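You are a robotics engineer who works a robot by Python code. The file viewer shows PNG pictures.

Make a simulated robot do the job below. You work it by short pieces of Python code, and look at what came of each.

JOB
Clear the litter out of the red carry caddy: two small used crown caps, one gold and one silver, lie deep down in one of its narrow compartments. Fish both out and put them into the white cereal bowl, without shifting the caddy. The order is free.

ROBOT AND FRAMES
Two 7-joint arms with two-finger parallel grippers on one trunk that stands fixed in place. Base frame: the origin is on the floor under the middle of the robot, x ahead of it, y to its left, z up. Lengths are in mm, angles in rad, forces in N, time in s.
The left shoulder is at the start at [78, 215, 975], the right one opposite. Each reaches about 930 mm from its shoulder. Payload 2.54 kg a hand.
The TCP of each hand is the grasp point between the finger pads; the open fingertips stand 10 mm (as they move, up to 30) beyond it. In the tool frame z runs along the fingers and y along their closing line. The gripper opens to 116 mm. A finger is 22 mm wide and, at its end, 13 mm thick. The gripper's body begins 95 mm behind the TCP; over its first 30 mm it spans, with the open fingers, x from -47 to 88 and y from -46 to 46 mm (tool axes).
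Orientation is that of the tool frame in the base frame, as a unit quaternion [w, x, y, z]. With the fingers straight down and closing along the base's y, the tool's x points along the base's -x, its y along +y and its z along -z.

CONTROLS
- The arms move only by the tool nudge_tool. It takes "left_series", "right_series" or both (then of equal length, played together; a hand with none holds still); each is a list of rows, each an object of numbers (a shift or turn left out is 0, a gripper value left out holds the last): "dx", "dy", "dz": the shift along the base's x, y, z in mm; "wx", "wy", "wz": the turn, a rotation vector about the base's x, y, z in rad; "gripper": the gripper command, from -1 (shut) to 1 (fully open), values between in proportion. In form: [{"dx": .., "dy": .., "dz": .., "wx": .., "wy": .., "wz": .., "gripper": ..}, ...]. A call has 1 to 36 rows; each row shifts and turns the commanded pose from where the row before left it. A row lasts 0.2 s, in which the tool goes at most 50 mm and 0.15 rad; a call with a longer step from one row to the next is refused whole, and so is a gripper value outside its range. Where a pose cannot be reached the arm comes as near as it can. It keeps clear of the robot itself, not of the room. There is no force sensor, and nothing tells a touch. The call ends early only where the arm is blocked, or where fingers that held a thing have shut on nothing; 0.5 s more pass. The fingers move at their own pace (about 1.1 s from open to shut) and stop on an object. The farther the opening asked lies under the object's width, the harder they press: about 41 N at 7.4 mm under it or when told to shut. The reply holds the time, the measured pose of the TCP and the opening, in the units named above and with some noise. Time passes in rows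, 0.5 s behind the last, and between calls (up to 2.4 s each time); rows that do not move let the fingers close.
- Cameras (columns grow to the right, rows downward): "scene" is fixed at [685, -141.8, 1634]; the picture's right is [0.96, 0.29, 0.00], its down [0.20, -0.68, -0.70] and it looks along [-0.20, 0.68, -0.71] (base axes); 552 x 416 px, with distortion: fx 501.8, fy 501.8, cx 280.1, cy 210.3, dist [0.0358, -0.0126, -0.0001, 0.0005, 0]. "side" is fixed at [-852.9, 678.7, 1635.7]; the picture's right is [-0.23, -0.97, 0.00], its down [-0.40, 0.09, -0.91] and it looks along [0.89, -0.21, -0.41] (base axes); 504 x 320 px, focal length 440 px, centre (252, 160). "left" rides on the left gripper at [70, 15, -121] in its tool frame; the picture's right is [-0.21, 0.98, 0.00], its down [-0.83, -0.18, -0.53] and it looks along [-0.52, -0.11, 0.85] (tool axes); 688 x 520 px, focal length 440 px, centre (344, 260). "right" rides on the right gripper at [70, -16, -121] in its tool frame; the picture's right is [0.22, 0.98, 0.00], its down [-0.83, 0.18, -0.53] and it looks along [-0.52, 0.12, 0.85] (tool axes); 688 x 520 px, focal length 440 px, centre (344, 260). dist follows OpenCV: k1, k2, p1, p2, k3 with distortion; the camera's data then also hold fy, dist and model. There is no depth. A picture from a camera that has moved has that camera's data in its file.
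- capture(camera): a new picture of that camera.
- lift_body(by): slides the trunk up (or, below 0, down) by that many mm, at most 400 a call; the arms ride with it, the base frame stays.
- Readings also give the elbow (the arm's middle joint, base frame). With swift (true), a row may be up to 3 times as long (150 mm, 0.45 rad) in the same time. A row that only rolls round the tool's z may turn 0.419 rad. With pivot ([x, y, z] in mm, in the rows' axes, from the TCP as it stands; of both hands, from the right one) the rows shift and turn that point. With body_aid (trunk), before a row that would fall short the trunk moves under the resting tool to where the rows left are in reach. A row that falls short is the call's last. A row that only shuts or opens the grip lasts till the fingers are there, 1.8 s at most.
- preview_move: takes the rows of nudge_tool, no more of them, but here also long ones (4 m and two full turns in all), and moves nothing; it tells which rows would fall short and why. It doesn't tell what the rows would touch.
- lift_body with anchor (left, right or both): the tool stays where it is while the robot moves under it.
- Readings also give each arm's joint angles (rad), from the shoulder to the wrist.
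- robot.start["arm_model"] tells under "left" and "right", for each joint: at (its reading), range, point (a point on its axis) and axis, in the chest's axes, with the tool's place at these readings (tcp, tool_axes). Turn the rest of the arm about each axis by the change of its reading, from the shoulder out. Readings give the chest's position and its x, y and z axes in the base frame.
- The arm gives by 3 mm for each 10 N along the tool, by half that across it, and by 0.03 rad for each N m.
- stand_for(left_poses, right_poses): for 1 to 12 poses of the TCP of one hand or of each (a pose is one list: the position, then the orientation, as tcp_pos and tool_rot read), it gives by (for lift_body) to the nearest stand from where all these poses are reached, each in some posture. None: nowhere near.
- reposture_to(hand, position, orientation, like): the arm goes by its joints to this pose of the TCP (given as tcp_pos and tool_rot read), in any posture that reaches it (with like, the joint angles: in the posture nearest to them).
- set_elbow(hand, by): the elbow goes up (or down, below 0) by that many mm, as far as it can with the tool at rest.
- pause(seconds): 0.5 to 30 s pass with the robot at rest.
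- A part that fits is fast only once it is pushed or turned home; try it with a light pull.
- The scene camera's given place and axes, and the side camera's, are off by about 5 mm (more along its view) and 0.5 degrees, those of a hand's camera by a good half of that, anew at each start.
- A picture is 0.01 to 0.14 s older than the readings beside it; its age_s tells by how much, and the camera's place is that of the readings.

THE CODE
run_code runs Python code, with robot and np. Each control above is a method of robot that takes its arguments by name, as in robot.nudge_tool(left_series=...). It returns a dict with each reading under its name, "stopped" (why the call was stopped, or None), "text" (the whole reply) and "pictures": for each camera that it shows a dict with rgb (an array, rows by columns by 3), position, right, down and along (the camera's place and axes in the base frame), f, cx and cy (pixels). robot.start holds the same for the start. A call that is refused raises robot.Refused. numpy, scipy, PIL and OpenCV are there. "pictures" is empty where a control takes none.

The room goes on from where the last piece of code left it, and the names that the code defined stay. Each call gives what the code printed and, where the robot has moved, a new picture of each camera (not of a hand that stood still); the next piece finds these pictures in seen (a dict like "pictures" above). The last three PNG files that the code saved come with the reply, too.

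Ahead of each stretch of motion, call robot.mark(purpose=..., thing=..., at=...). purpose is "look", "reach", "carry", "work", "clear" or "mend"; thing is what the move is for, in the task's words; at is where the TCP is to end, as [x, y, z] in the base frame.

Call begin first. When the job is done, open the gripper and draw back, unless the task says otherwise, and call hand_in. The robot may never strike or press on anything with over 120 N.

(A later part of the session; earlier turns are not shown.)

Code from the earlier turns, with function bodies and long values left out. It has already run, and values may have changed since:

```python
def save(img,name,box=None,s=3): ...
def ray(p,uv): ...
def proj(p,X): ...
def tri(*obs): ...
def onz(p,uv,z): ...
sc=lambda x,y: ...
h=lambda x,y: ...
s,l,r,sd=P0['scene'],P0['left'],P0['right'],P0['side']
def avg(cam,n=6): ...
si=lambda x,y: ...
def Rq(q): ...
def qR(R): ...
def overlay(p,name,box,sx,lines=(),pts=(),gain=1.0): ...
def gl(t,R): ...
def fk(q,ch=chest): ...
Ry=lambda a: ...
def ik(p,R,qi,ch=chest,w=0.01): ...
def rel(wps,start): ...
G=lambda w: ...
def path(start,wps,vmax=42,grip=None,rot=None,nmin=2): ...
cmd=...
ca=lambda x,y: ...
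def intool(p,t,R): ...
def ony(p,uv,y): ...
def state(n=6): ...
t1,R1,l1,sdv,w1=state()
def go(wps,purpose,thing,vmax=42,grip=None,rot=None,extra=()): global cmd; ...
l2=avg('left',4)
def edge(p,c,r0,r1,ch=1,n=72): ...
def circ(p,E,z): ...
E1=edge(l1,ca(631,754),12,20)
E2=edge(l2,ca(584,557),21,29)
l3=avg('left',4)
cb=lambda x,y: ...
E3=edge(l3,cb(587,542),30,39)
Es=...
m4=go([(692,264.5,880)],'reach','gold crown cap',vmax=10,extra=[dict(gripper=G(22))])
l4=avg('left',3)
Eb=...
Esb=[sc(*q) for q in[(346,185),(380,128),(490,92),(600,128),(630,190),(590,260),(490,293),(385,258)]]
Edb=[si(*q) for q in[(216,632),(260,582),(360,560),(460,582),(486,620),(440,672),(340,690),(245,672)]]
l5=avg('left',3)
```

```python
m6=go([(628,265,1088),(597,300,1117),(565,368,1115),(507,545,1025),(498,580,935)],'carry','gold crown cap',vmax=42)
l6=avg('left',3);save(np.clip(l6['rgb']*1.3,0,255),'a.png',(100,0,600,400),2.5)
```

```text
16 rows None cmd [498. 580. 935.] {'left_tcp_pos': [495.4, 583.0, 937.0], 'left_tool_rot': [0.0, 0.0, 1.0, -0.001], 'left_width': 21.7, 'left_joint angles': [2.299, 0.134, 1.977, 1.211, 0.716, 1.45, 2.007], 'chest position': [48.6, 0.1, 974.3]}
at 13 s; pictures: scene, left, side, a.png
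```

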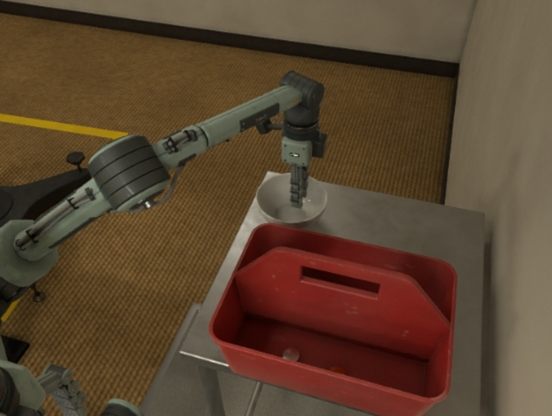

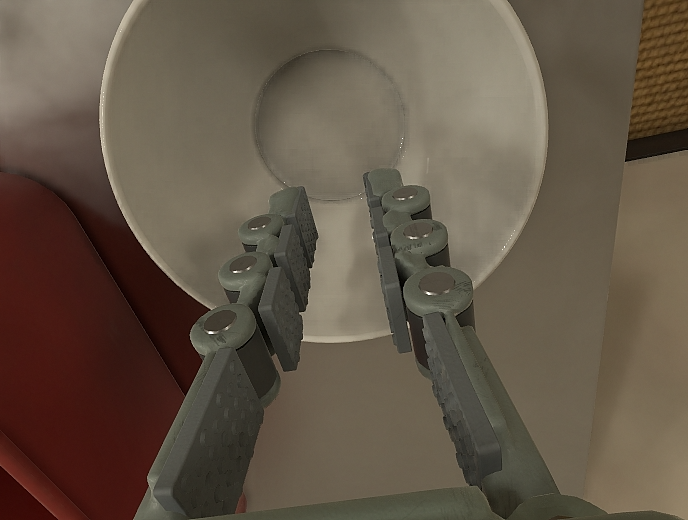

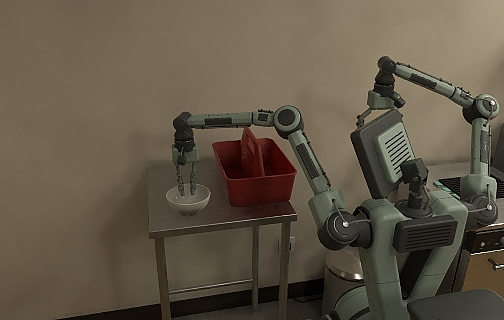

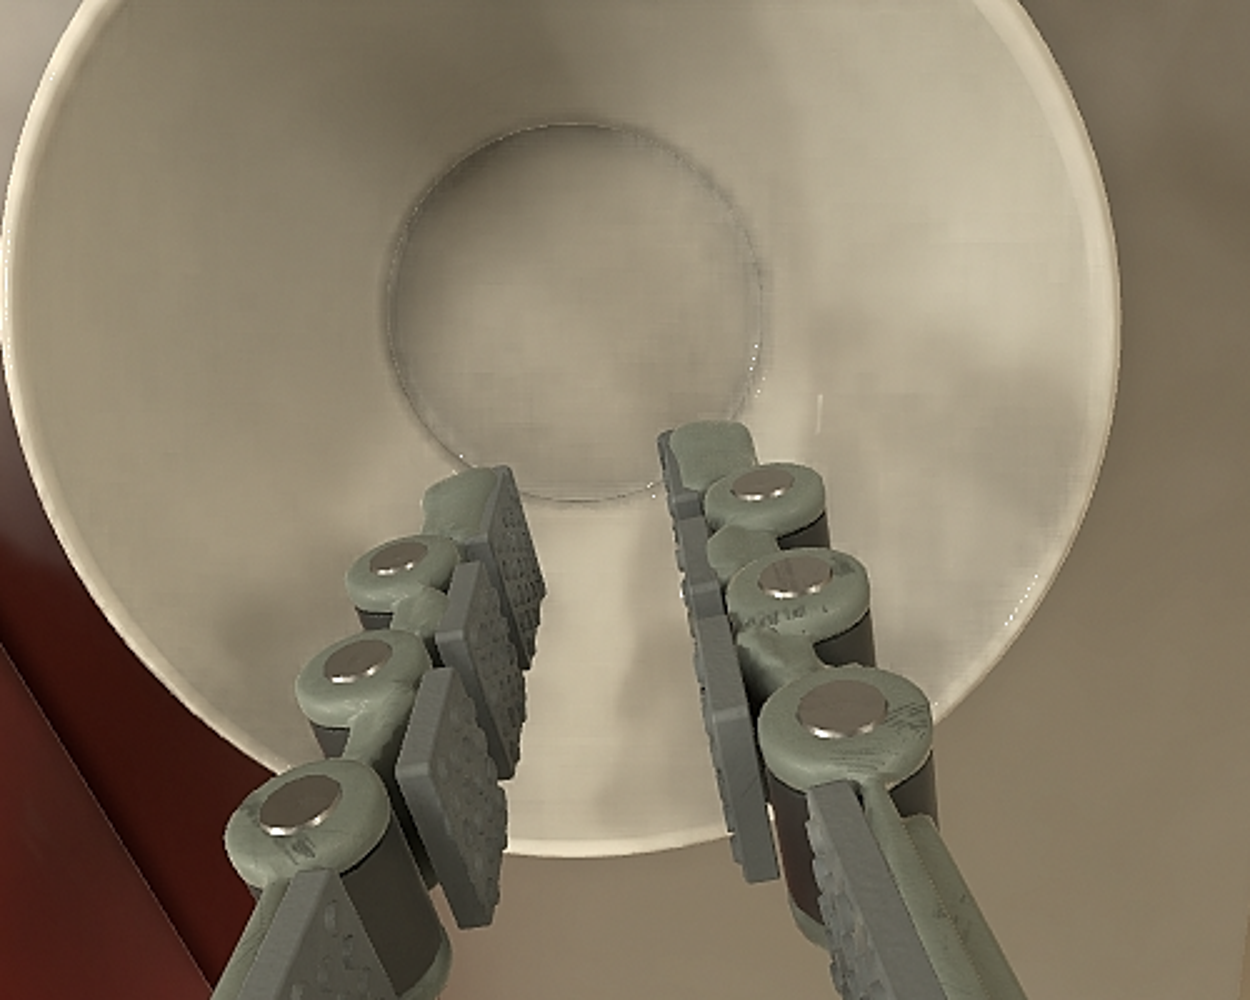

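```python
print(m6['text'])
s6=avg('scene',5);save(np.clip(s6['rgb']*1.7,0,255),'a.png',(260,325,400,400),9)
t4,R4=np.array(m4['left_tcp_pos']),Rq(m4['left_tool_rot'])
l4t=intool(l4,t4,R4);print(l4t['position'],l4['position'])
E4=edge(l4,cb(558,588),31,41)
for z in (22,24,26,28,30,32): print('top',z,circ(l4t,E4,z))
Es4=[cb(*q) for q in[(396,514),(419,469),(456,438),(503,417),(557,408),(609,418),(659,438)]]
for z in (28,30,32,34,36,38): print('skirt',z,circ(l4t,Es4,z))
for w in (14.7,15.5,16): print(w,ony(l4t,cb(378,514),-w),ony(l4t,cb(438,712),-w),ony(l4t,cb(689,447),w))
for z in (853,855,857): print(circ(l4,E4,z))
A=np.hstack([l4['rgb'][150:260,270:410]*2.2,l5['rgb'][150:260,270:410]*1.7]);save(np.clip(A,0,255),'b.png',None,6)
```

```text
clock: 12.9
left_tcp_pos: [495.4, 583.0, 937.0]
left_tool_rot: [0.0, 0.0, 1.0, -0.001]
left_width: 21.7
left_joint angles: [2.299, 0.134, 1.977, 1.211, 0.716, 1.45, 2.007]
left_elbow: [341.5, 277.4, 1197.6]
right_tcp_pos: [402.5, -57.4, 1107.6]
right_tool_rot: [0.0, 0.0, 1.0, 0.0]
right_width: 116.0
right_joint angles: [2.374, 0.461, -1.508, 1.574, 2.335, -1.939, 1.286]
right_elbow: [299.9, -353.8, 1206.5]
left joints allow a turn about the tool's z of: [5.411, -1.047]
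trunk travel left (down, up): [-211.0, 78.0]
chest position: [48.6, 0.1, 974.3]
chest axes: [[1.0, 0.0, 0.0], [0.0, 1.0, -0.0001], [0.0, 0.0001, 1.0]]
[  70.28   15.1  -119.92] [ 619.8  280.3 1003.9]
top 22 [ 4.33 -1.18 13.45]
top 24 [ 3.4  -1.41 13.64]
top 26 [ 2.47 -1.64 13.83]
top 28 [ 1.54 -1.87 14.02]
top 30 [ 0.62 -2.1  14.21]
top 32 [-0.31 -2.33 14.4 ]
skirt 28 [ 3.58 -1.37 15.82]
skirt 30 [ 2.68 -1.59 16.03]
skirt 32 [ 1.78 -1.81 16.25]
skirt 34 [ 0.88 -2.04 16.46]
skirt 36 [-0.02 -2.26 16.68]
skirt 38 [-0.93 -2.48 16.89]
14.7 [ 15.1 -14.7  22.3] [ -5.2 -14.7  22.6] [ 60.9  14.7 -95.6]
15.5 [ 13.6 -15.5  26.1] [ -7.3 -15.5  26.4] [  79.7   15.5 -144.2]
16 [ 12.7 -16.   28.5] [ -8.5 -16.   28.8] [  91.4   16.  -174.6]
[691.03 262.94  14.37]
[690.08 263.17  14.18]
[689.14 263.4   13.99]
at 13 s; pictures: a.png, b.png
```

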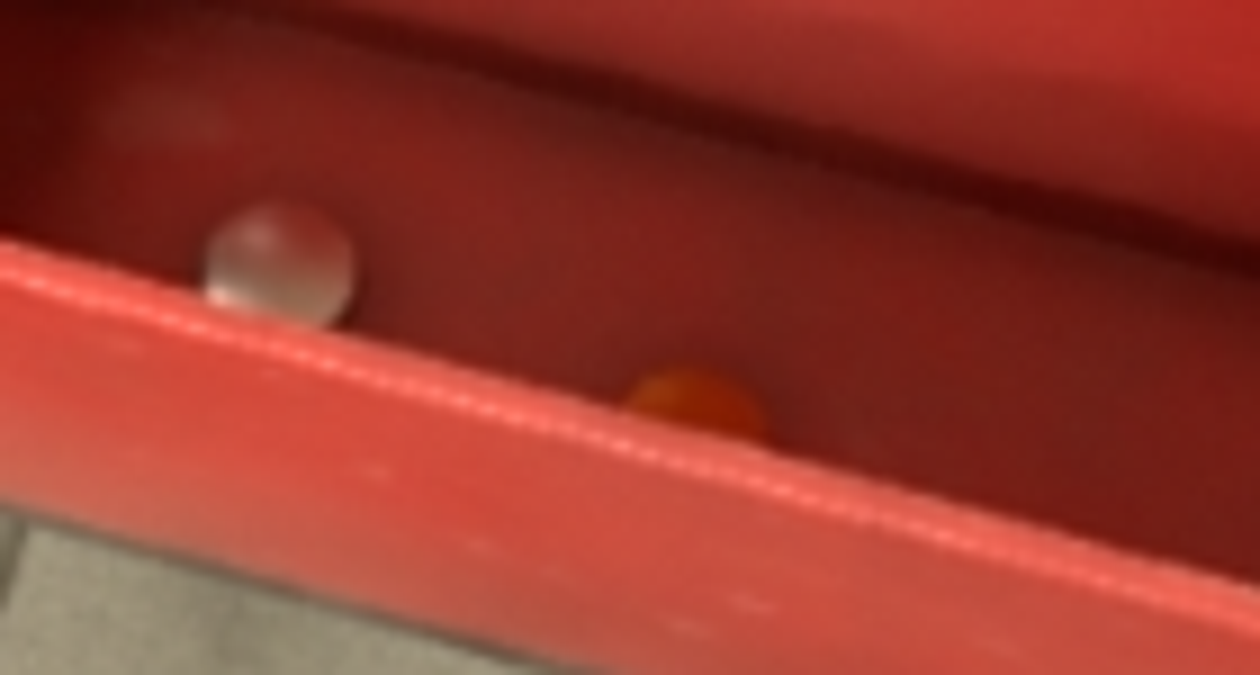

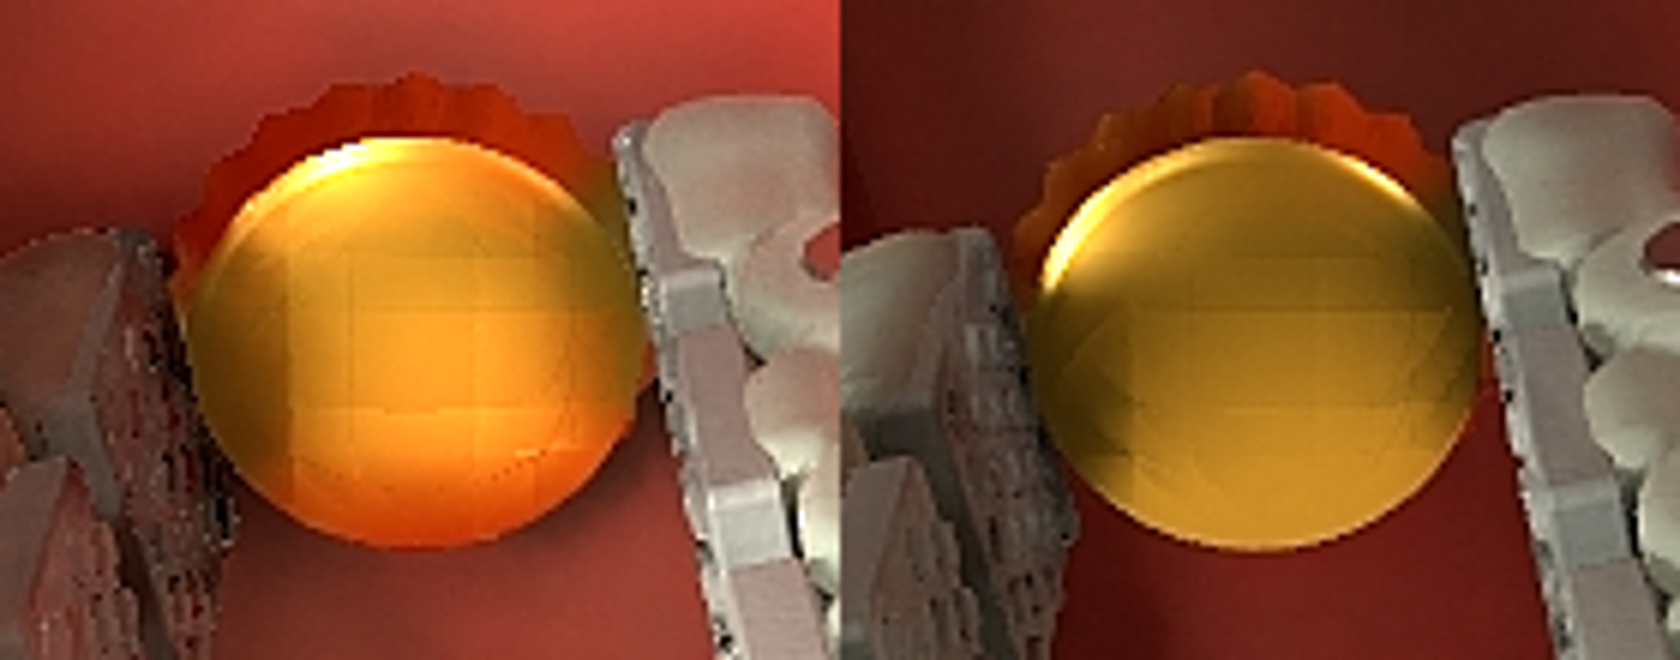

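```python
g_old=onz(s,(260+913/9,325+442/9),858);g_new=onz(s,(260+695/9,325+439/9),858);est=g_new-g_old+[691,264.3,0];print(est)
cc=lambda x,y:(100+x/2.5,y/2.5)
Ebb=[cc(*q) for q in[(388,310),(430,190),(570,122),(710,180),(763,300),(735,420),(590,501),(450,450)]]
Ebb0=[h(*q) for q in[(817,398),(840,350),(885,334),(930,352),(943,388),(920,433),(872,449),(830,432)]]
for z in (850,855,860,865):print(z,circ(l6,Ebb,z),circ(l,Ebb0,z))
m7=go([(507,545,1025),(565,368,1115),(595,300,1118),(620,264,1082),(est[0],261,975)],'mend','gold crown cap',vmax=45,grip=G(44))
l7=avg('left',4);save(np.clip(l7['rgb']*1.5,0,255),'a.png',(140,0,500,300),4)
```

```text
[652.9 253.3   0. ]
850 [483.3  577.59  35.08] [483.78 580.74  34.16]
855 [481.93 578.05  34.22] [481.34 580.07  33.77]
860 [480.57 578.51  33.37] [478.89 579.39  33.39]
865 [479.21 578.97  32.52] [476.45 578.71  33.  ]
15 rows None cmd [652.9 261.  975. ] {'left_tcp_pos': [651.9, 262.3, 975.8], 'left_tool_rot': [0.0, 0.001, 1.0, 0.0], 'left_width': 43.3, 'left_joint angles': [2.204, -0.363, 2.098, 1.016, 0.939, 1.674, 2.615], 'chest position': [48.9, 0.5, 975.4]}
at 16 s; pictures: scene, left, side, a.png
```

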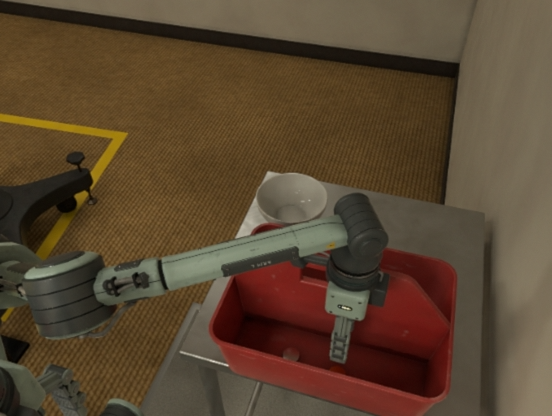

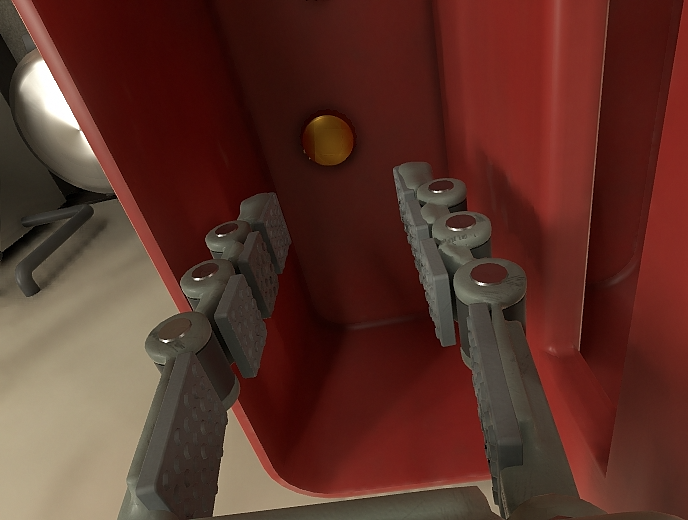

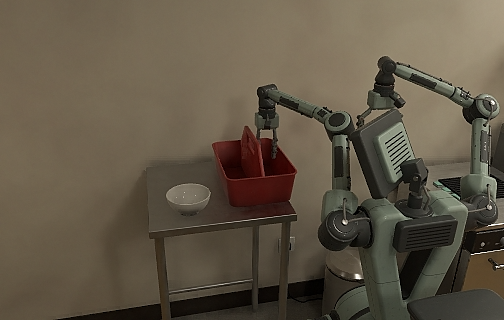

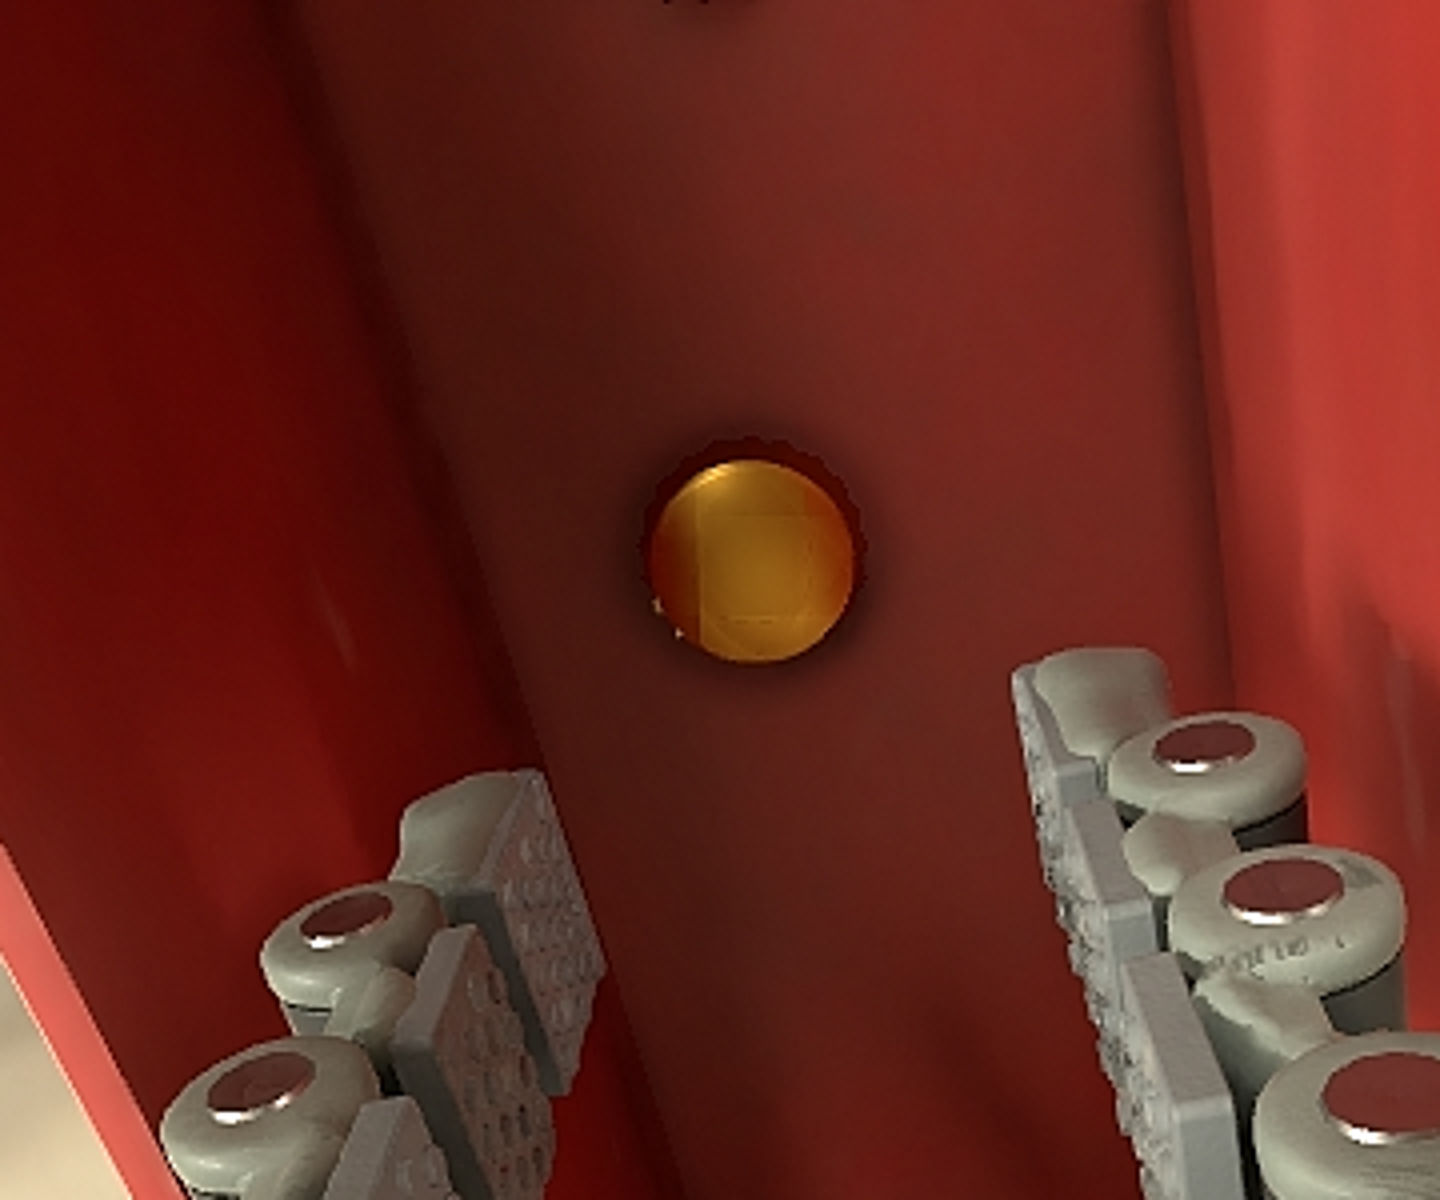

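```python
cd=lambda x,y:(140+x/4,y/4)
E7=edge(l7,cd(752,561),21,29);c7=circ(l7,E7,859);print(c7,[onz(l7,cd(*q),853.5) for q in[(440,440),(545,760),(1172,30),(1230,640)]],onz(l7,cd(8,850),968))
tx,ty=c7[0]+2,max(c7[1]+1.8,256.5)
m8=go([(tx,ty,897)],'mend','gold crown cap',vmax=28)
l8=avg('left',4);save(np.clip(l8['rgb']*1.7,0,255),'a.png',(120,60,500,420),3)
t8,R8=np.array(m8['left_tcp_pos']),Rq(m8['left_tool_rot'])
E8=edge(l8,proj(l8,[c7[0],c7[1],859])[0],28,41);print(circ(l8,E8,859))
for z in (34,36,38,40):print(z,circ(l4t,E8,z))
```

```text
[650.88 252.46  13.81] [array([627.1, 214.9, 853.5]), array([674.3, 215. , 853.5]), array([600.5, 316. , 853.5]), array([677.6, 315.7, 853.5])] [628.8 199.8 968. ]
4 rows None cmd [652.88 256.5  897.  ] {'left_tcp_pos': [651.2, 256.7, 896.2], 'left_tool_rot': [0.0, 0.0, 1.0, 0.0], 'left_width': 43.3, 'left_joint angles': [2.178, -0.403, 2.222, 1.178, 0.915, 1.477, 2.585], 'chest position': [49.0, 0.5, 975.3]}
[650.02 252.39  13.88]
34 [ 3.45 -5.04 13.36]
36 [ 2.58 -5.3  13.53]
38 [ 1.71 -5.56 13.71]
40 [ 0.85 -5.82 13.88]
at 18 s; pictures: scene, left, side, a.png
```

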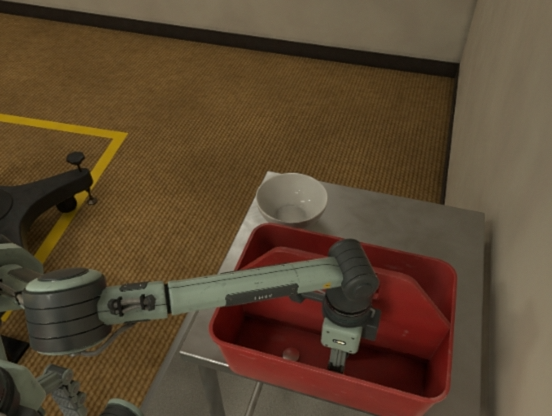

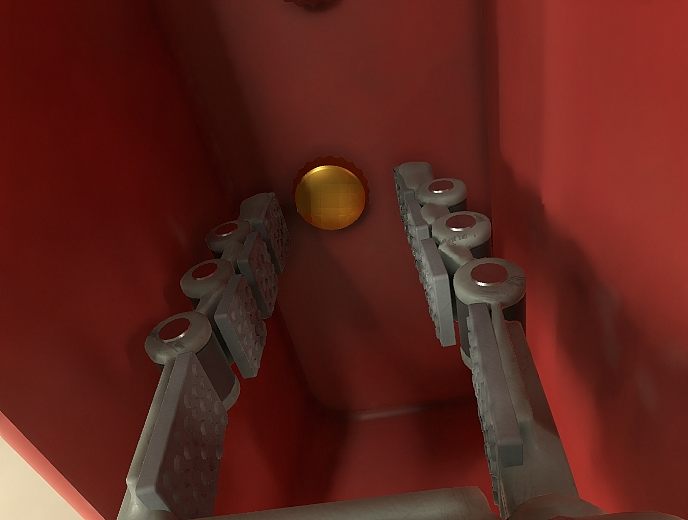

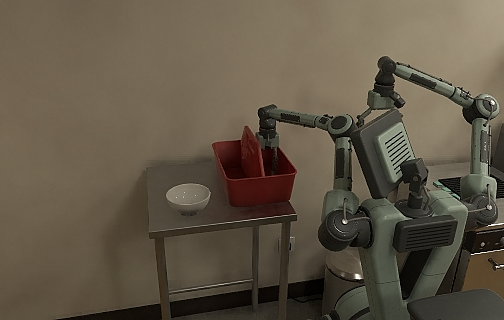

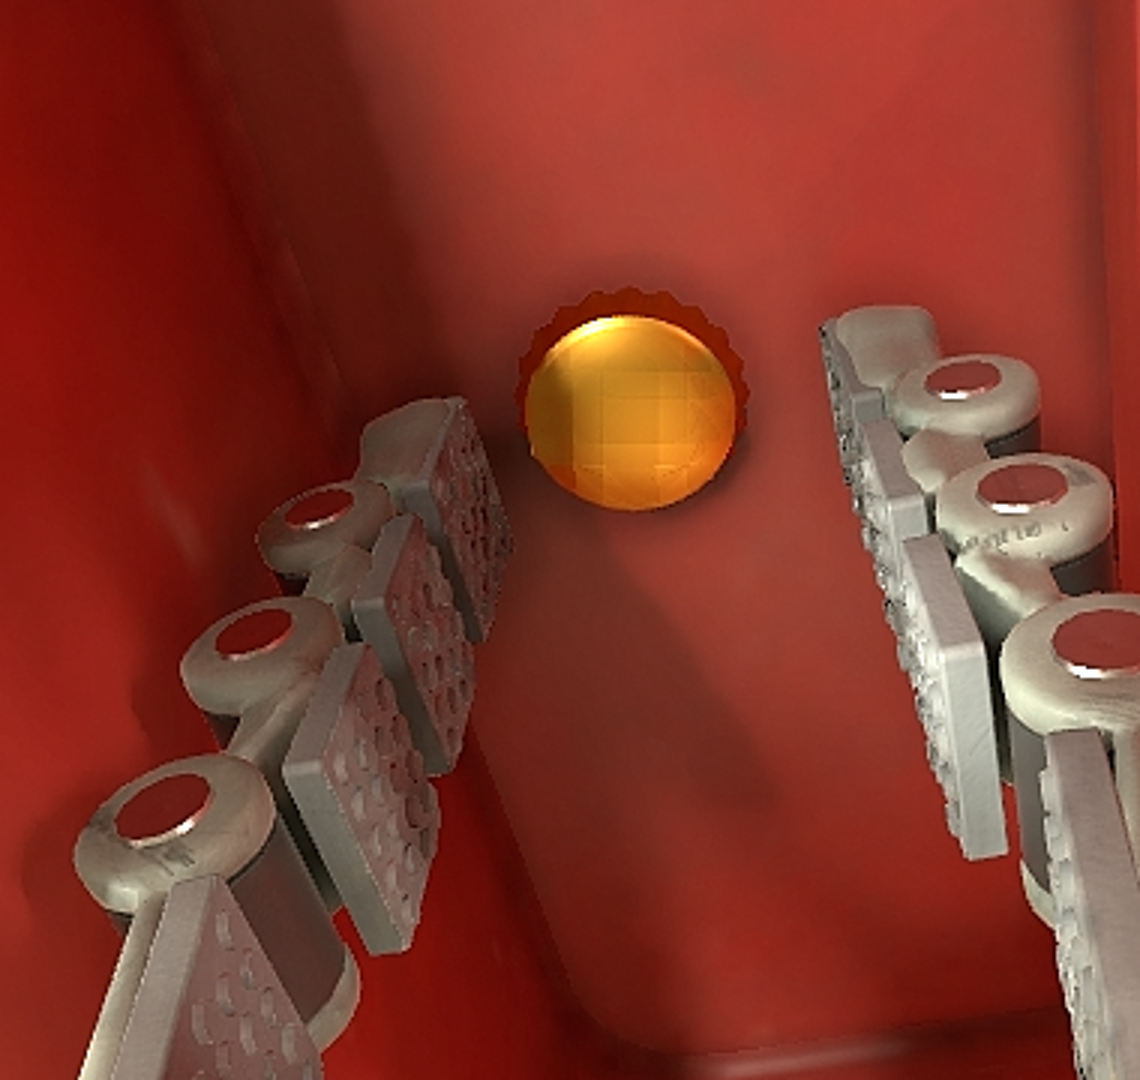

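```python
m9=go([(cmd[0]+0.3,255.6,882.7)],'mend','gold crown cap',vmax=9,extra=[dict(),dict(gripper=G(28.5))])
l9=avg('left',3);save(np.clip(l9['rgb']*1.7,0,255),'a.png',(200,60,500,320),4)
E9=edge(l9,cb(558,588),30,43);print(circ(l4t,E9,25.2))
```

```text
4 rows None cmd [653.18 255.6  882.7 ] {'left_tcp_pos': [652.3, 255.6, 884.7], 'left_tool_rot': [0.0, 0.001, 1.0, 0.0], 'left_width': 29.8, 'left_joint angles': [2.161, -0.412, 2.224, 1.192, 0.929, 1.454, 2.58], 'chest position': [48.9, 0.5, 975.3]}
[ 1.86 -1.58 13.74]
at 19 s; pictures: scene, left, side, a.png
```

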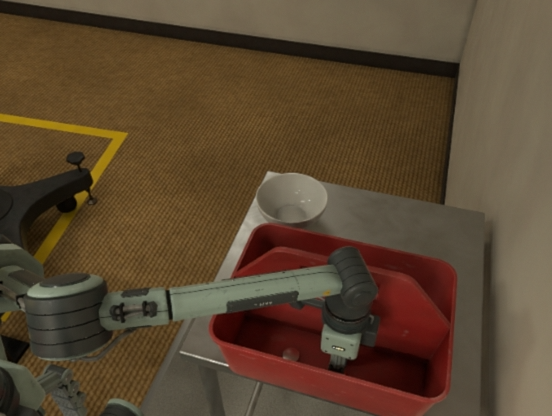

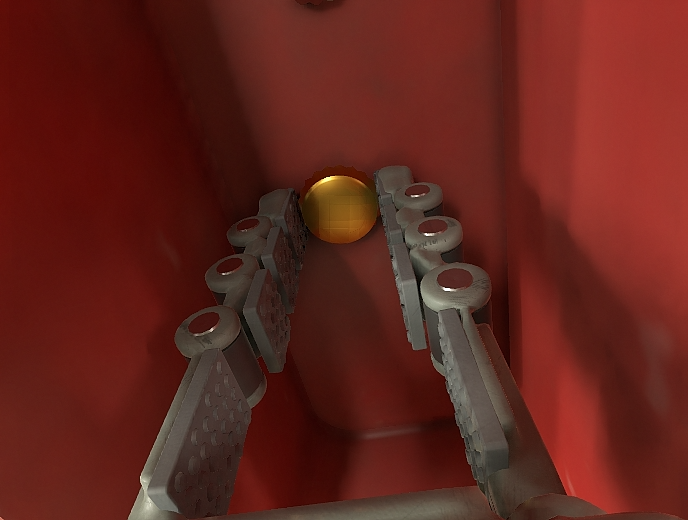

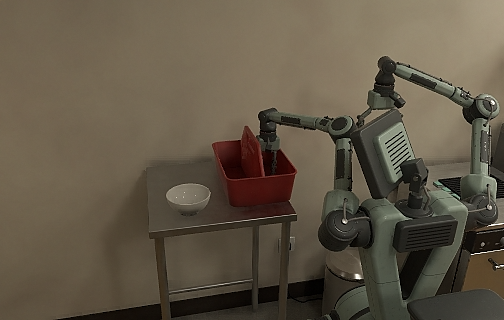

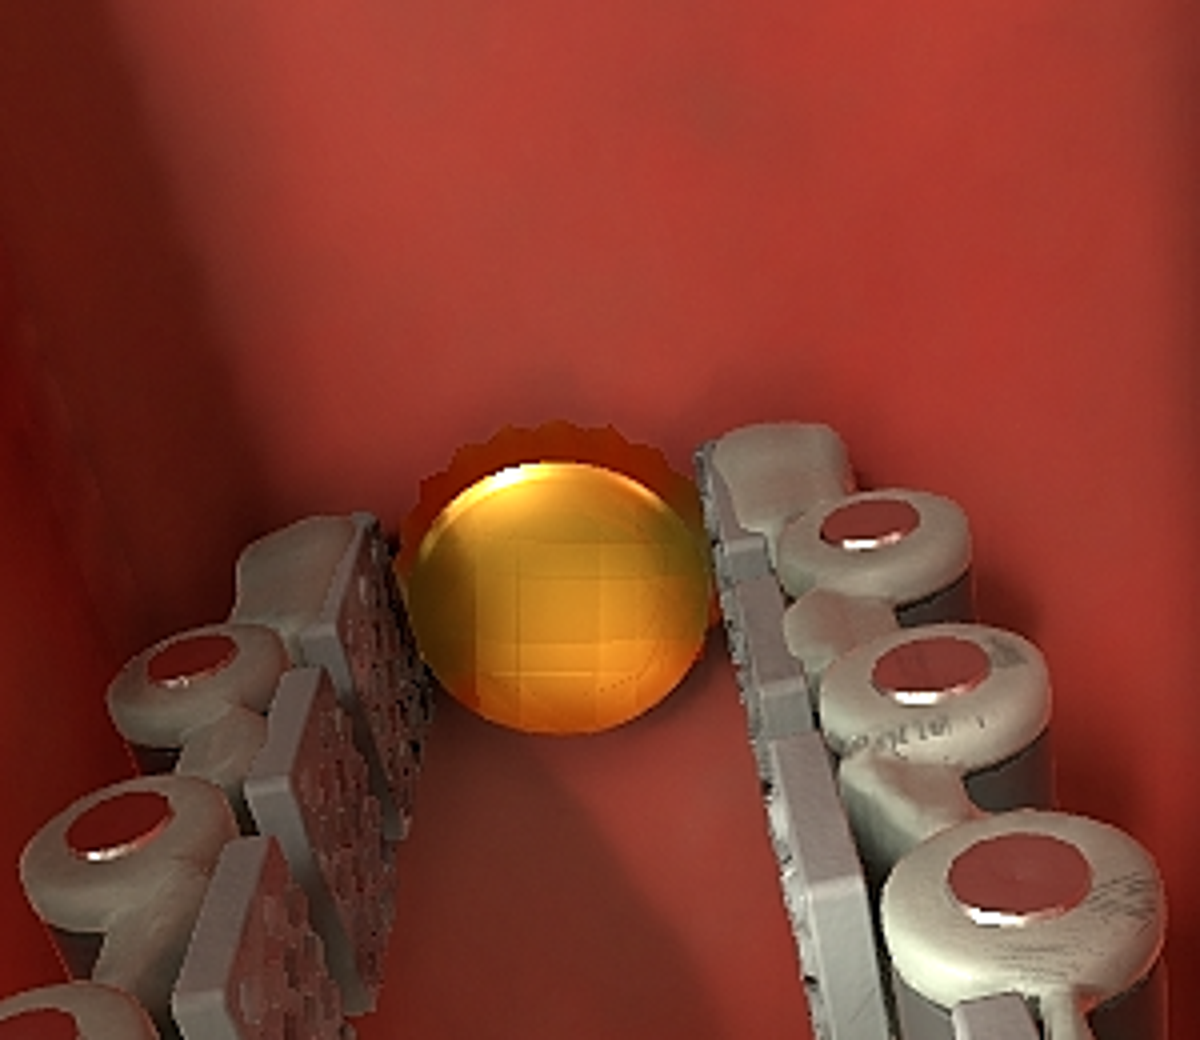

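```python
m10=go([(652,259,930),(645,263,1010),(622,266,1088)],'carry','gold crown cap',vmax=30)
l10=avg('left',3)
A=np.hstack([l9['rgb'][150:260,270:410]*2.2,l10['rgb'][150:260,270:410]*1.7]);save(np.clip(A,0,255),'b.png',None,6)
```

```text
9 rows None cmd [ 622.  266. 1088.] {'left_tcp_pos': [620.8, 267.5, 1088.8], 'left_tool_rot': [0.0, 0.0, 1.0, 0.0], 'left_width': 29.8, 'left_joint angles': [2.356, -0.269, 2.129, 0.831, 0.824, 1.876, 2.679], 'chest position': [49.0, 0.5, 975.2]}
at 21 s; pictures: scene, left, side, b.png
```

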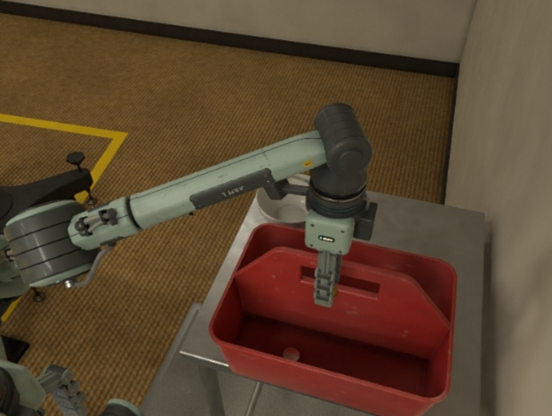

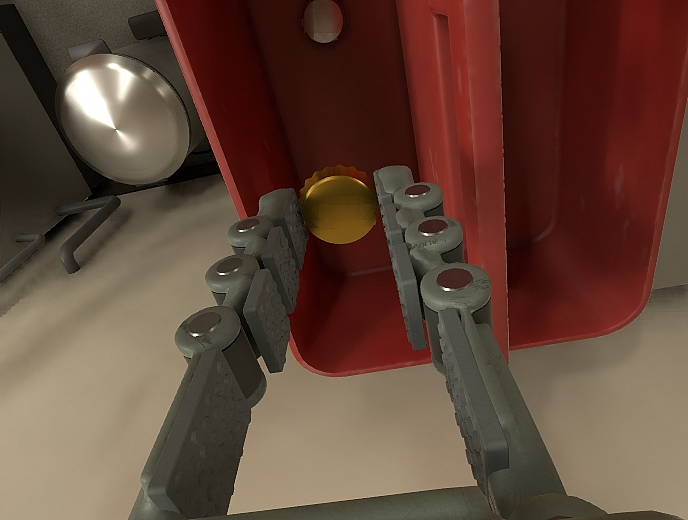

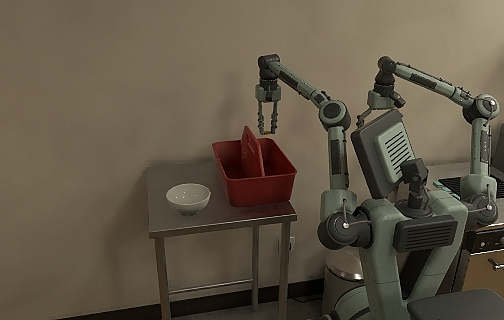

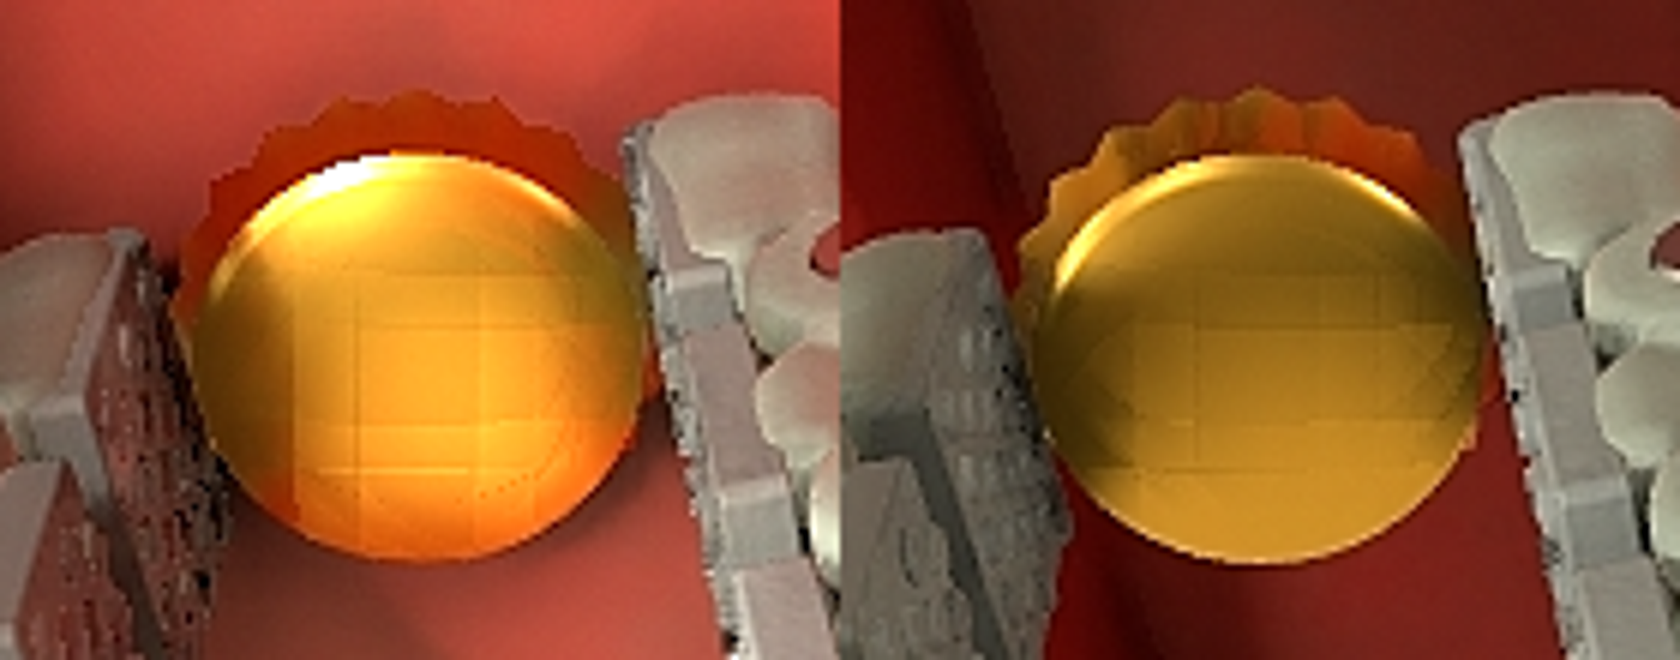

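```python
m11=go([(597,300,1118),(565,368,1115),(505,545,1020),(496,578,940),(496,579,897)],'carry','gold crown cap',vmax=32)
```

```text
17 rows None cmd [496. 579. 897.] {'left_tcp_pos': [493.6, 580.5, 896.4], 'left_tool_rot': [0.0, 0.001, 1.0, -0.001], 'left_width': 29.8, 'left_joint angles': [2.302, 0.15, 2.063, 1.288, 0.679, 1.332, 2.011], 'chest position': [49.0, 0.5, 975.3]}
at 25 s; pictures: scene, left, side
```

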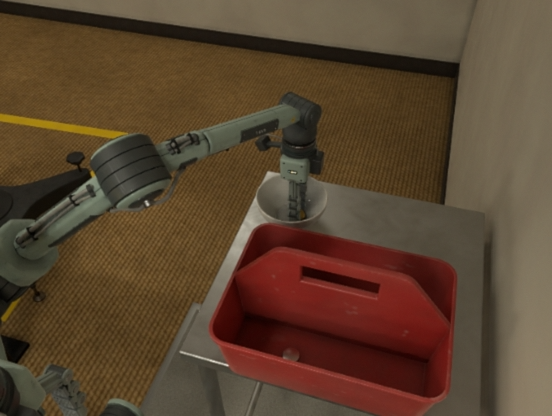

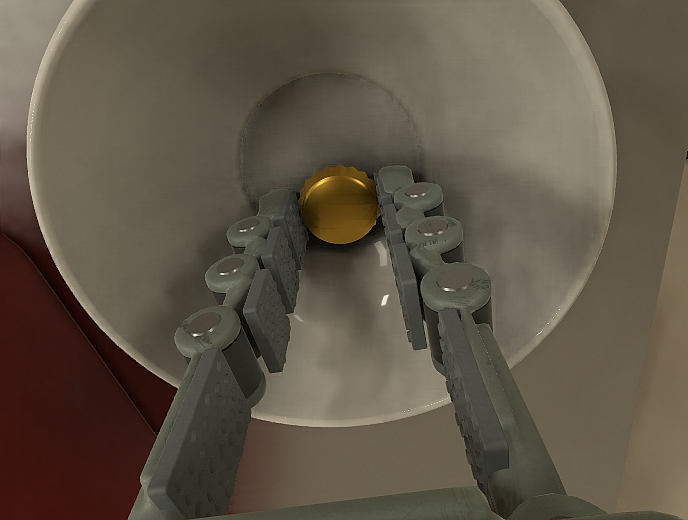

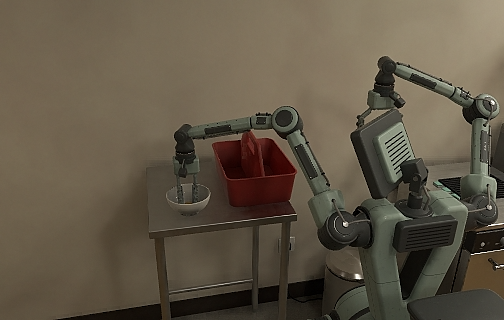

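```python
print(onz(l1,(324.3,35.1),859),onz(l10,(323,20),859),onz(s,(260+281/9,325+272/9),858)-g_old+[691,264.3,0])
for tgt in [(571,265.5),(568,264),(573,267)]:
    rows,X=path(cmd,[(497,577,945),(507,545,1025),(560,370,1115),(574,298,1118),(574,267,1075),(tgt[0],tgt[1],975)],45,G(44))
    r2,X2=path(X[-1],[(tgt[0],tgt[1],882.5)],28)
    print(tgt,robot.preview_move(left_series=rows+r2)['text'])
```

```text
[568.1 264.2 859. ] [569.3 264.7 859. ] [571.6 263.3   0. ]
(571, 265.5) every row is in reach
(568, 264) every row is in reach
(573, 267) every row is in reach
at 25 s; pictures: scene, side
```

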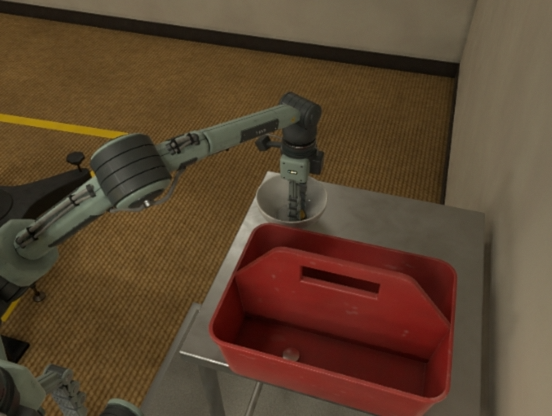

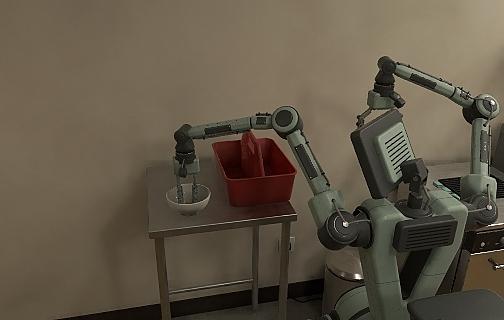

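```python
robot.mark(purpose='clear',thing='gold crown cap',at=[float(v) for v in cmd])
mm=robot.nudge_tool(left_series=[dict(gripper=G(37))]);print(mm['left_width'],mm['stopped'])
m12=go([(497,577,945),(507,545,1025),(560,372,1116),(574,297,1120),(574,265,1075),(571,264.5,975)],'reach','silver crown cap',vmax=45,grip=G(44))
l12=avg('left',4)
E12=edge(l12,proj(l12,[569.3,264.3,859])[0],19,32);c12=circ(l12,E12,859);print(c12)
overlay(l12,'a.png',(200,40,500,280),4,lines=[(np.array([[c12[0]+c12[2]*np.cos(a),c12[1]+c12[2]*np.sin(a),859] for a in np.linspace(0,6.29,40)]),'lime')],gain=1.5)
```

```text
36.3 None
15 rows None cmd [571.  264.5 975. ] {'left_tcp_pos': [569.0, 265.3, 974.1], 'left_tool_rot': [-0.001, 0.001, 1.0, -0.001], 'left_width': 43.3, 'left_joint angles': [2.531, -0.4, 2.433, 1.431, 0.668, 1.452, 2.566], 'chest position': [49.0, 0.5, 975.2]}
[568.12 264.2   13.78]
at 30 s; pictures: scene, left, side, a.png
```

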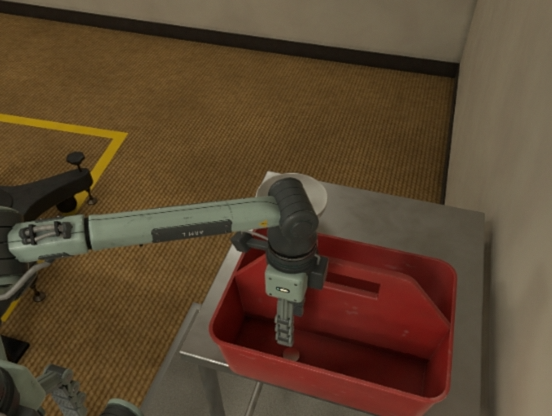

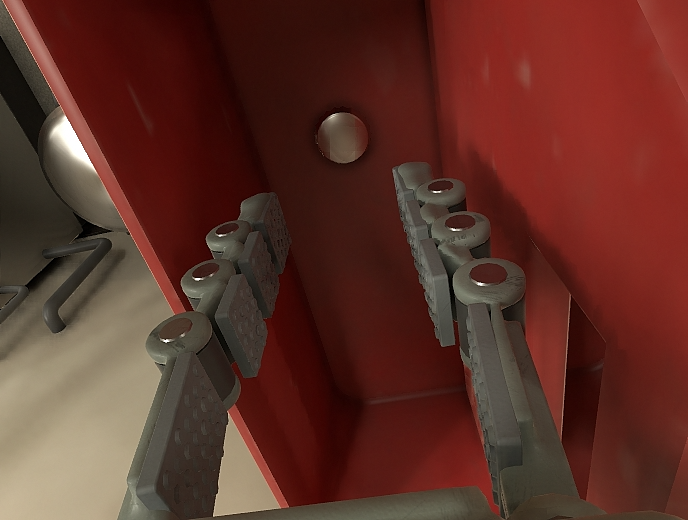

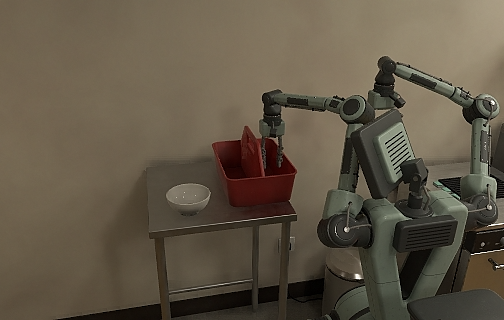

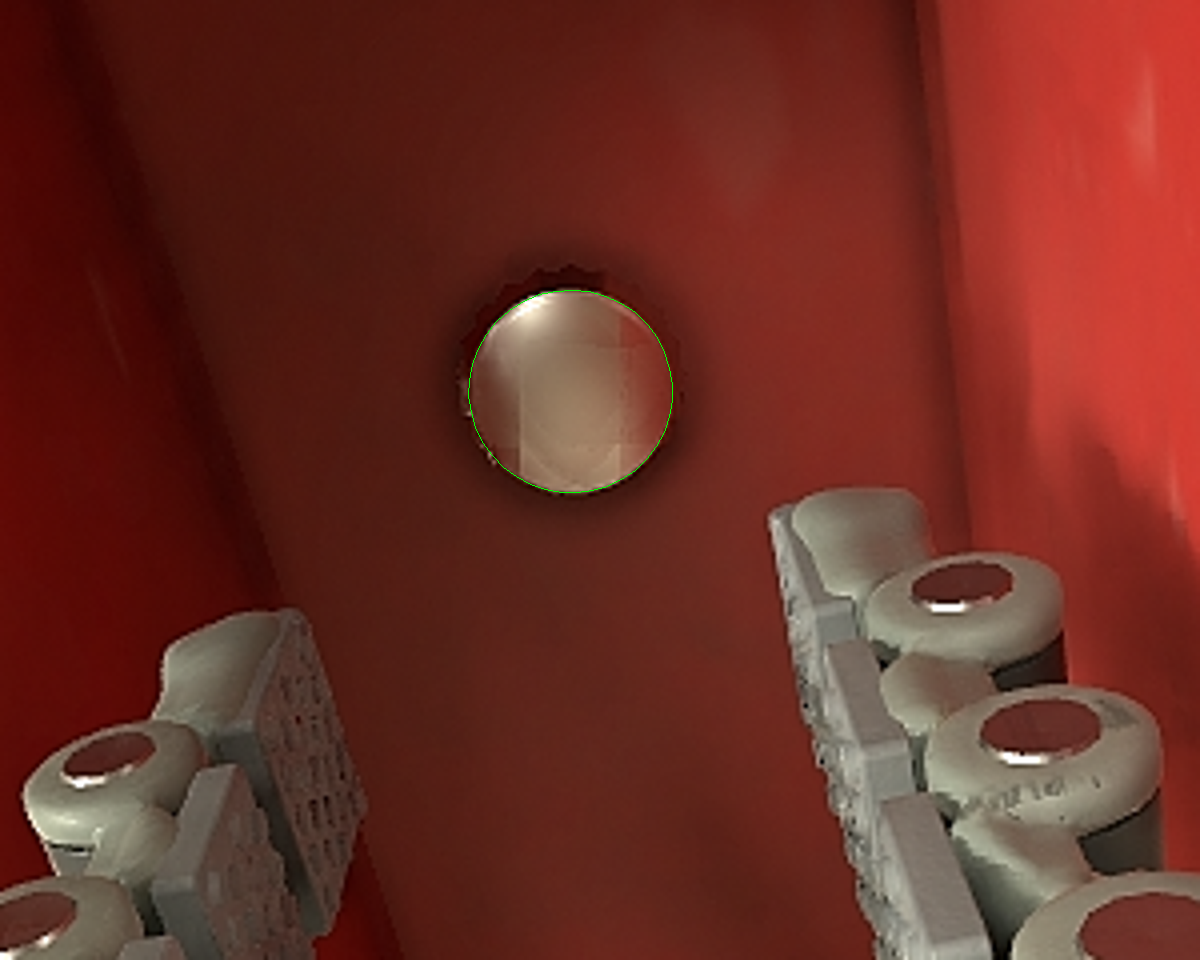

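```python
tgt=np.array([570.7,264.3,882.7]);D=tgt-cmd
fr=np.array([12,22,24,18,9,5,2.3]);fr/=fr.sum()
rows=[dict(dx=float(D[0]*f),dy=float(D[1]*f),dz=float(D[2]*f)) for f in fr]
pv=robot.preview_move(left_series=rows);print(pv['text'])
if 'every row' in pv['text']:
    robot.mark(purpose='reach',thing='silver crown cap',at=tgt.tolist())
    m13=robot.nudge_tool(left_series=rows);cmd=tgt;print(m13['text'])
    l13=avg('left',3);E13=edge(l13,cb(558,592),28,45);print(circ(l4t,E13,25.2))
    save(np.clip(l13['rgb']*1.7,0,255),'a.png',(200,60,500,320),4)
```

```text
every row is in reach
clock: 31.3
left_tcp_pos: [569.9, 266.1, 883.9]
left_tool_rot: [0.0, 0.001, 1.0, 0.0]
left_width: 43.3
left_joint angles: [2.475, -0.382, 2.545, 1.578, 0.682, 1.211, 2.545]
left_elbow: [294.0, 95.7, 1224.7]
right_tcp_pos: [402.2, -57.5, 1107.7]
right_tool_rot: [0.0, 0.0, 1.0, 0.0]
right_width: 116.0
right_joint angles: [2.372, 0.461, -1.508, 1.576, 2.335, -1.937, 1.288]
right_elbow: [302.0, -353.9, 1206.0]
left joints allow a turn about the tool's z of: [5.411, 0.0]
trunk travel left (down, up): [-211.0, 78.0]
chest position: [48.8, 0.4, 975.9]
chest axes: [[1.0, 0.0, 0.0002], [0.0, 1.0, 0.0001], [-0.0002, -0.0001, 1.0]]
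[ 1.23 -1.83 13.71]
at 31 s; pictures: scene, left, side, a.png
```

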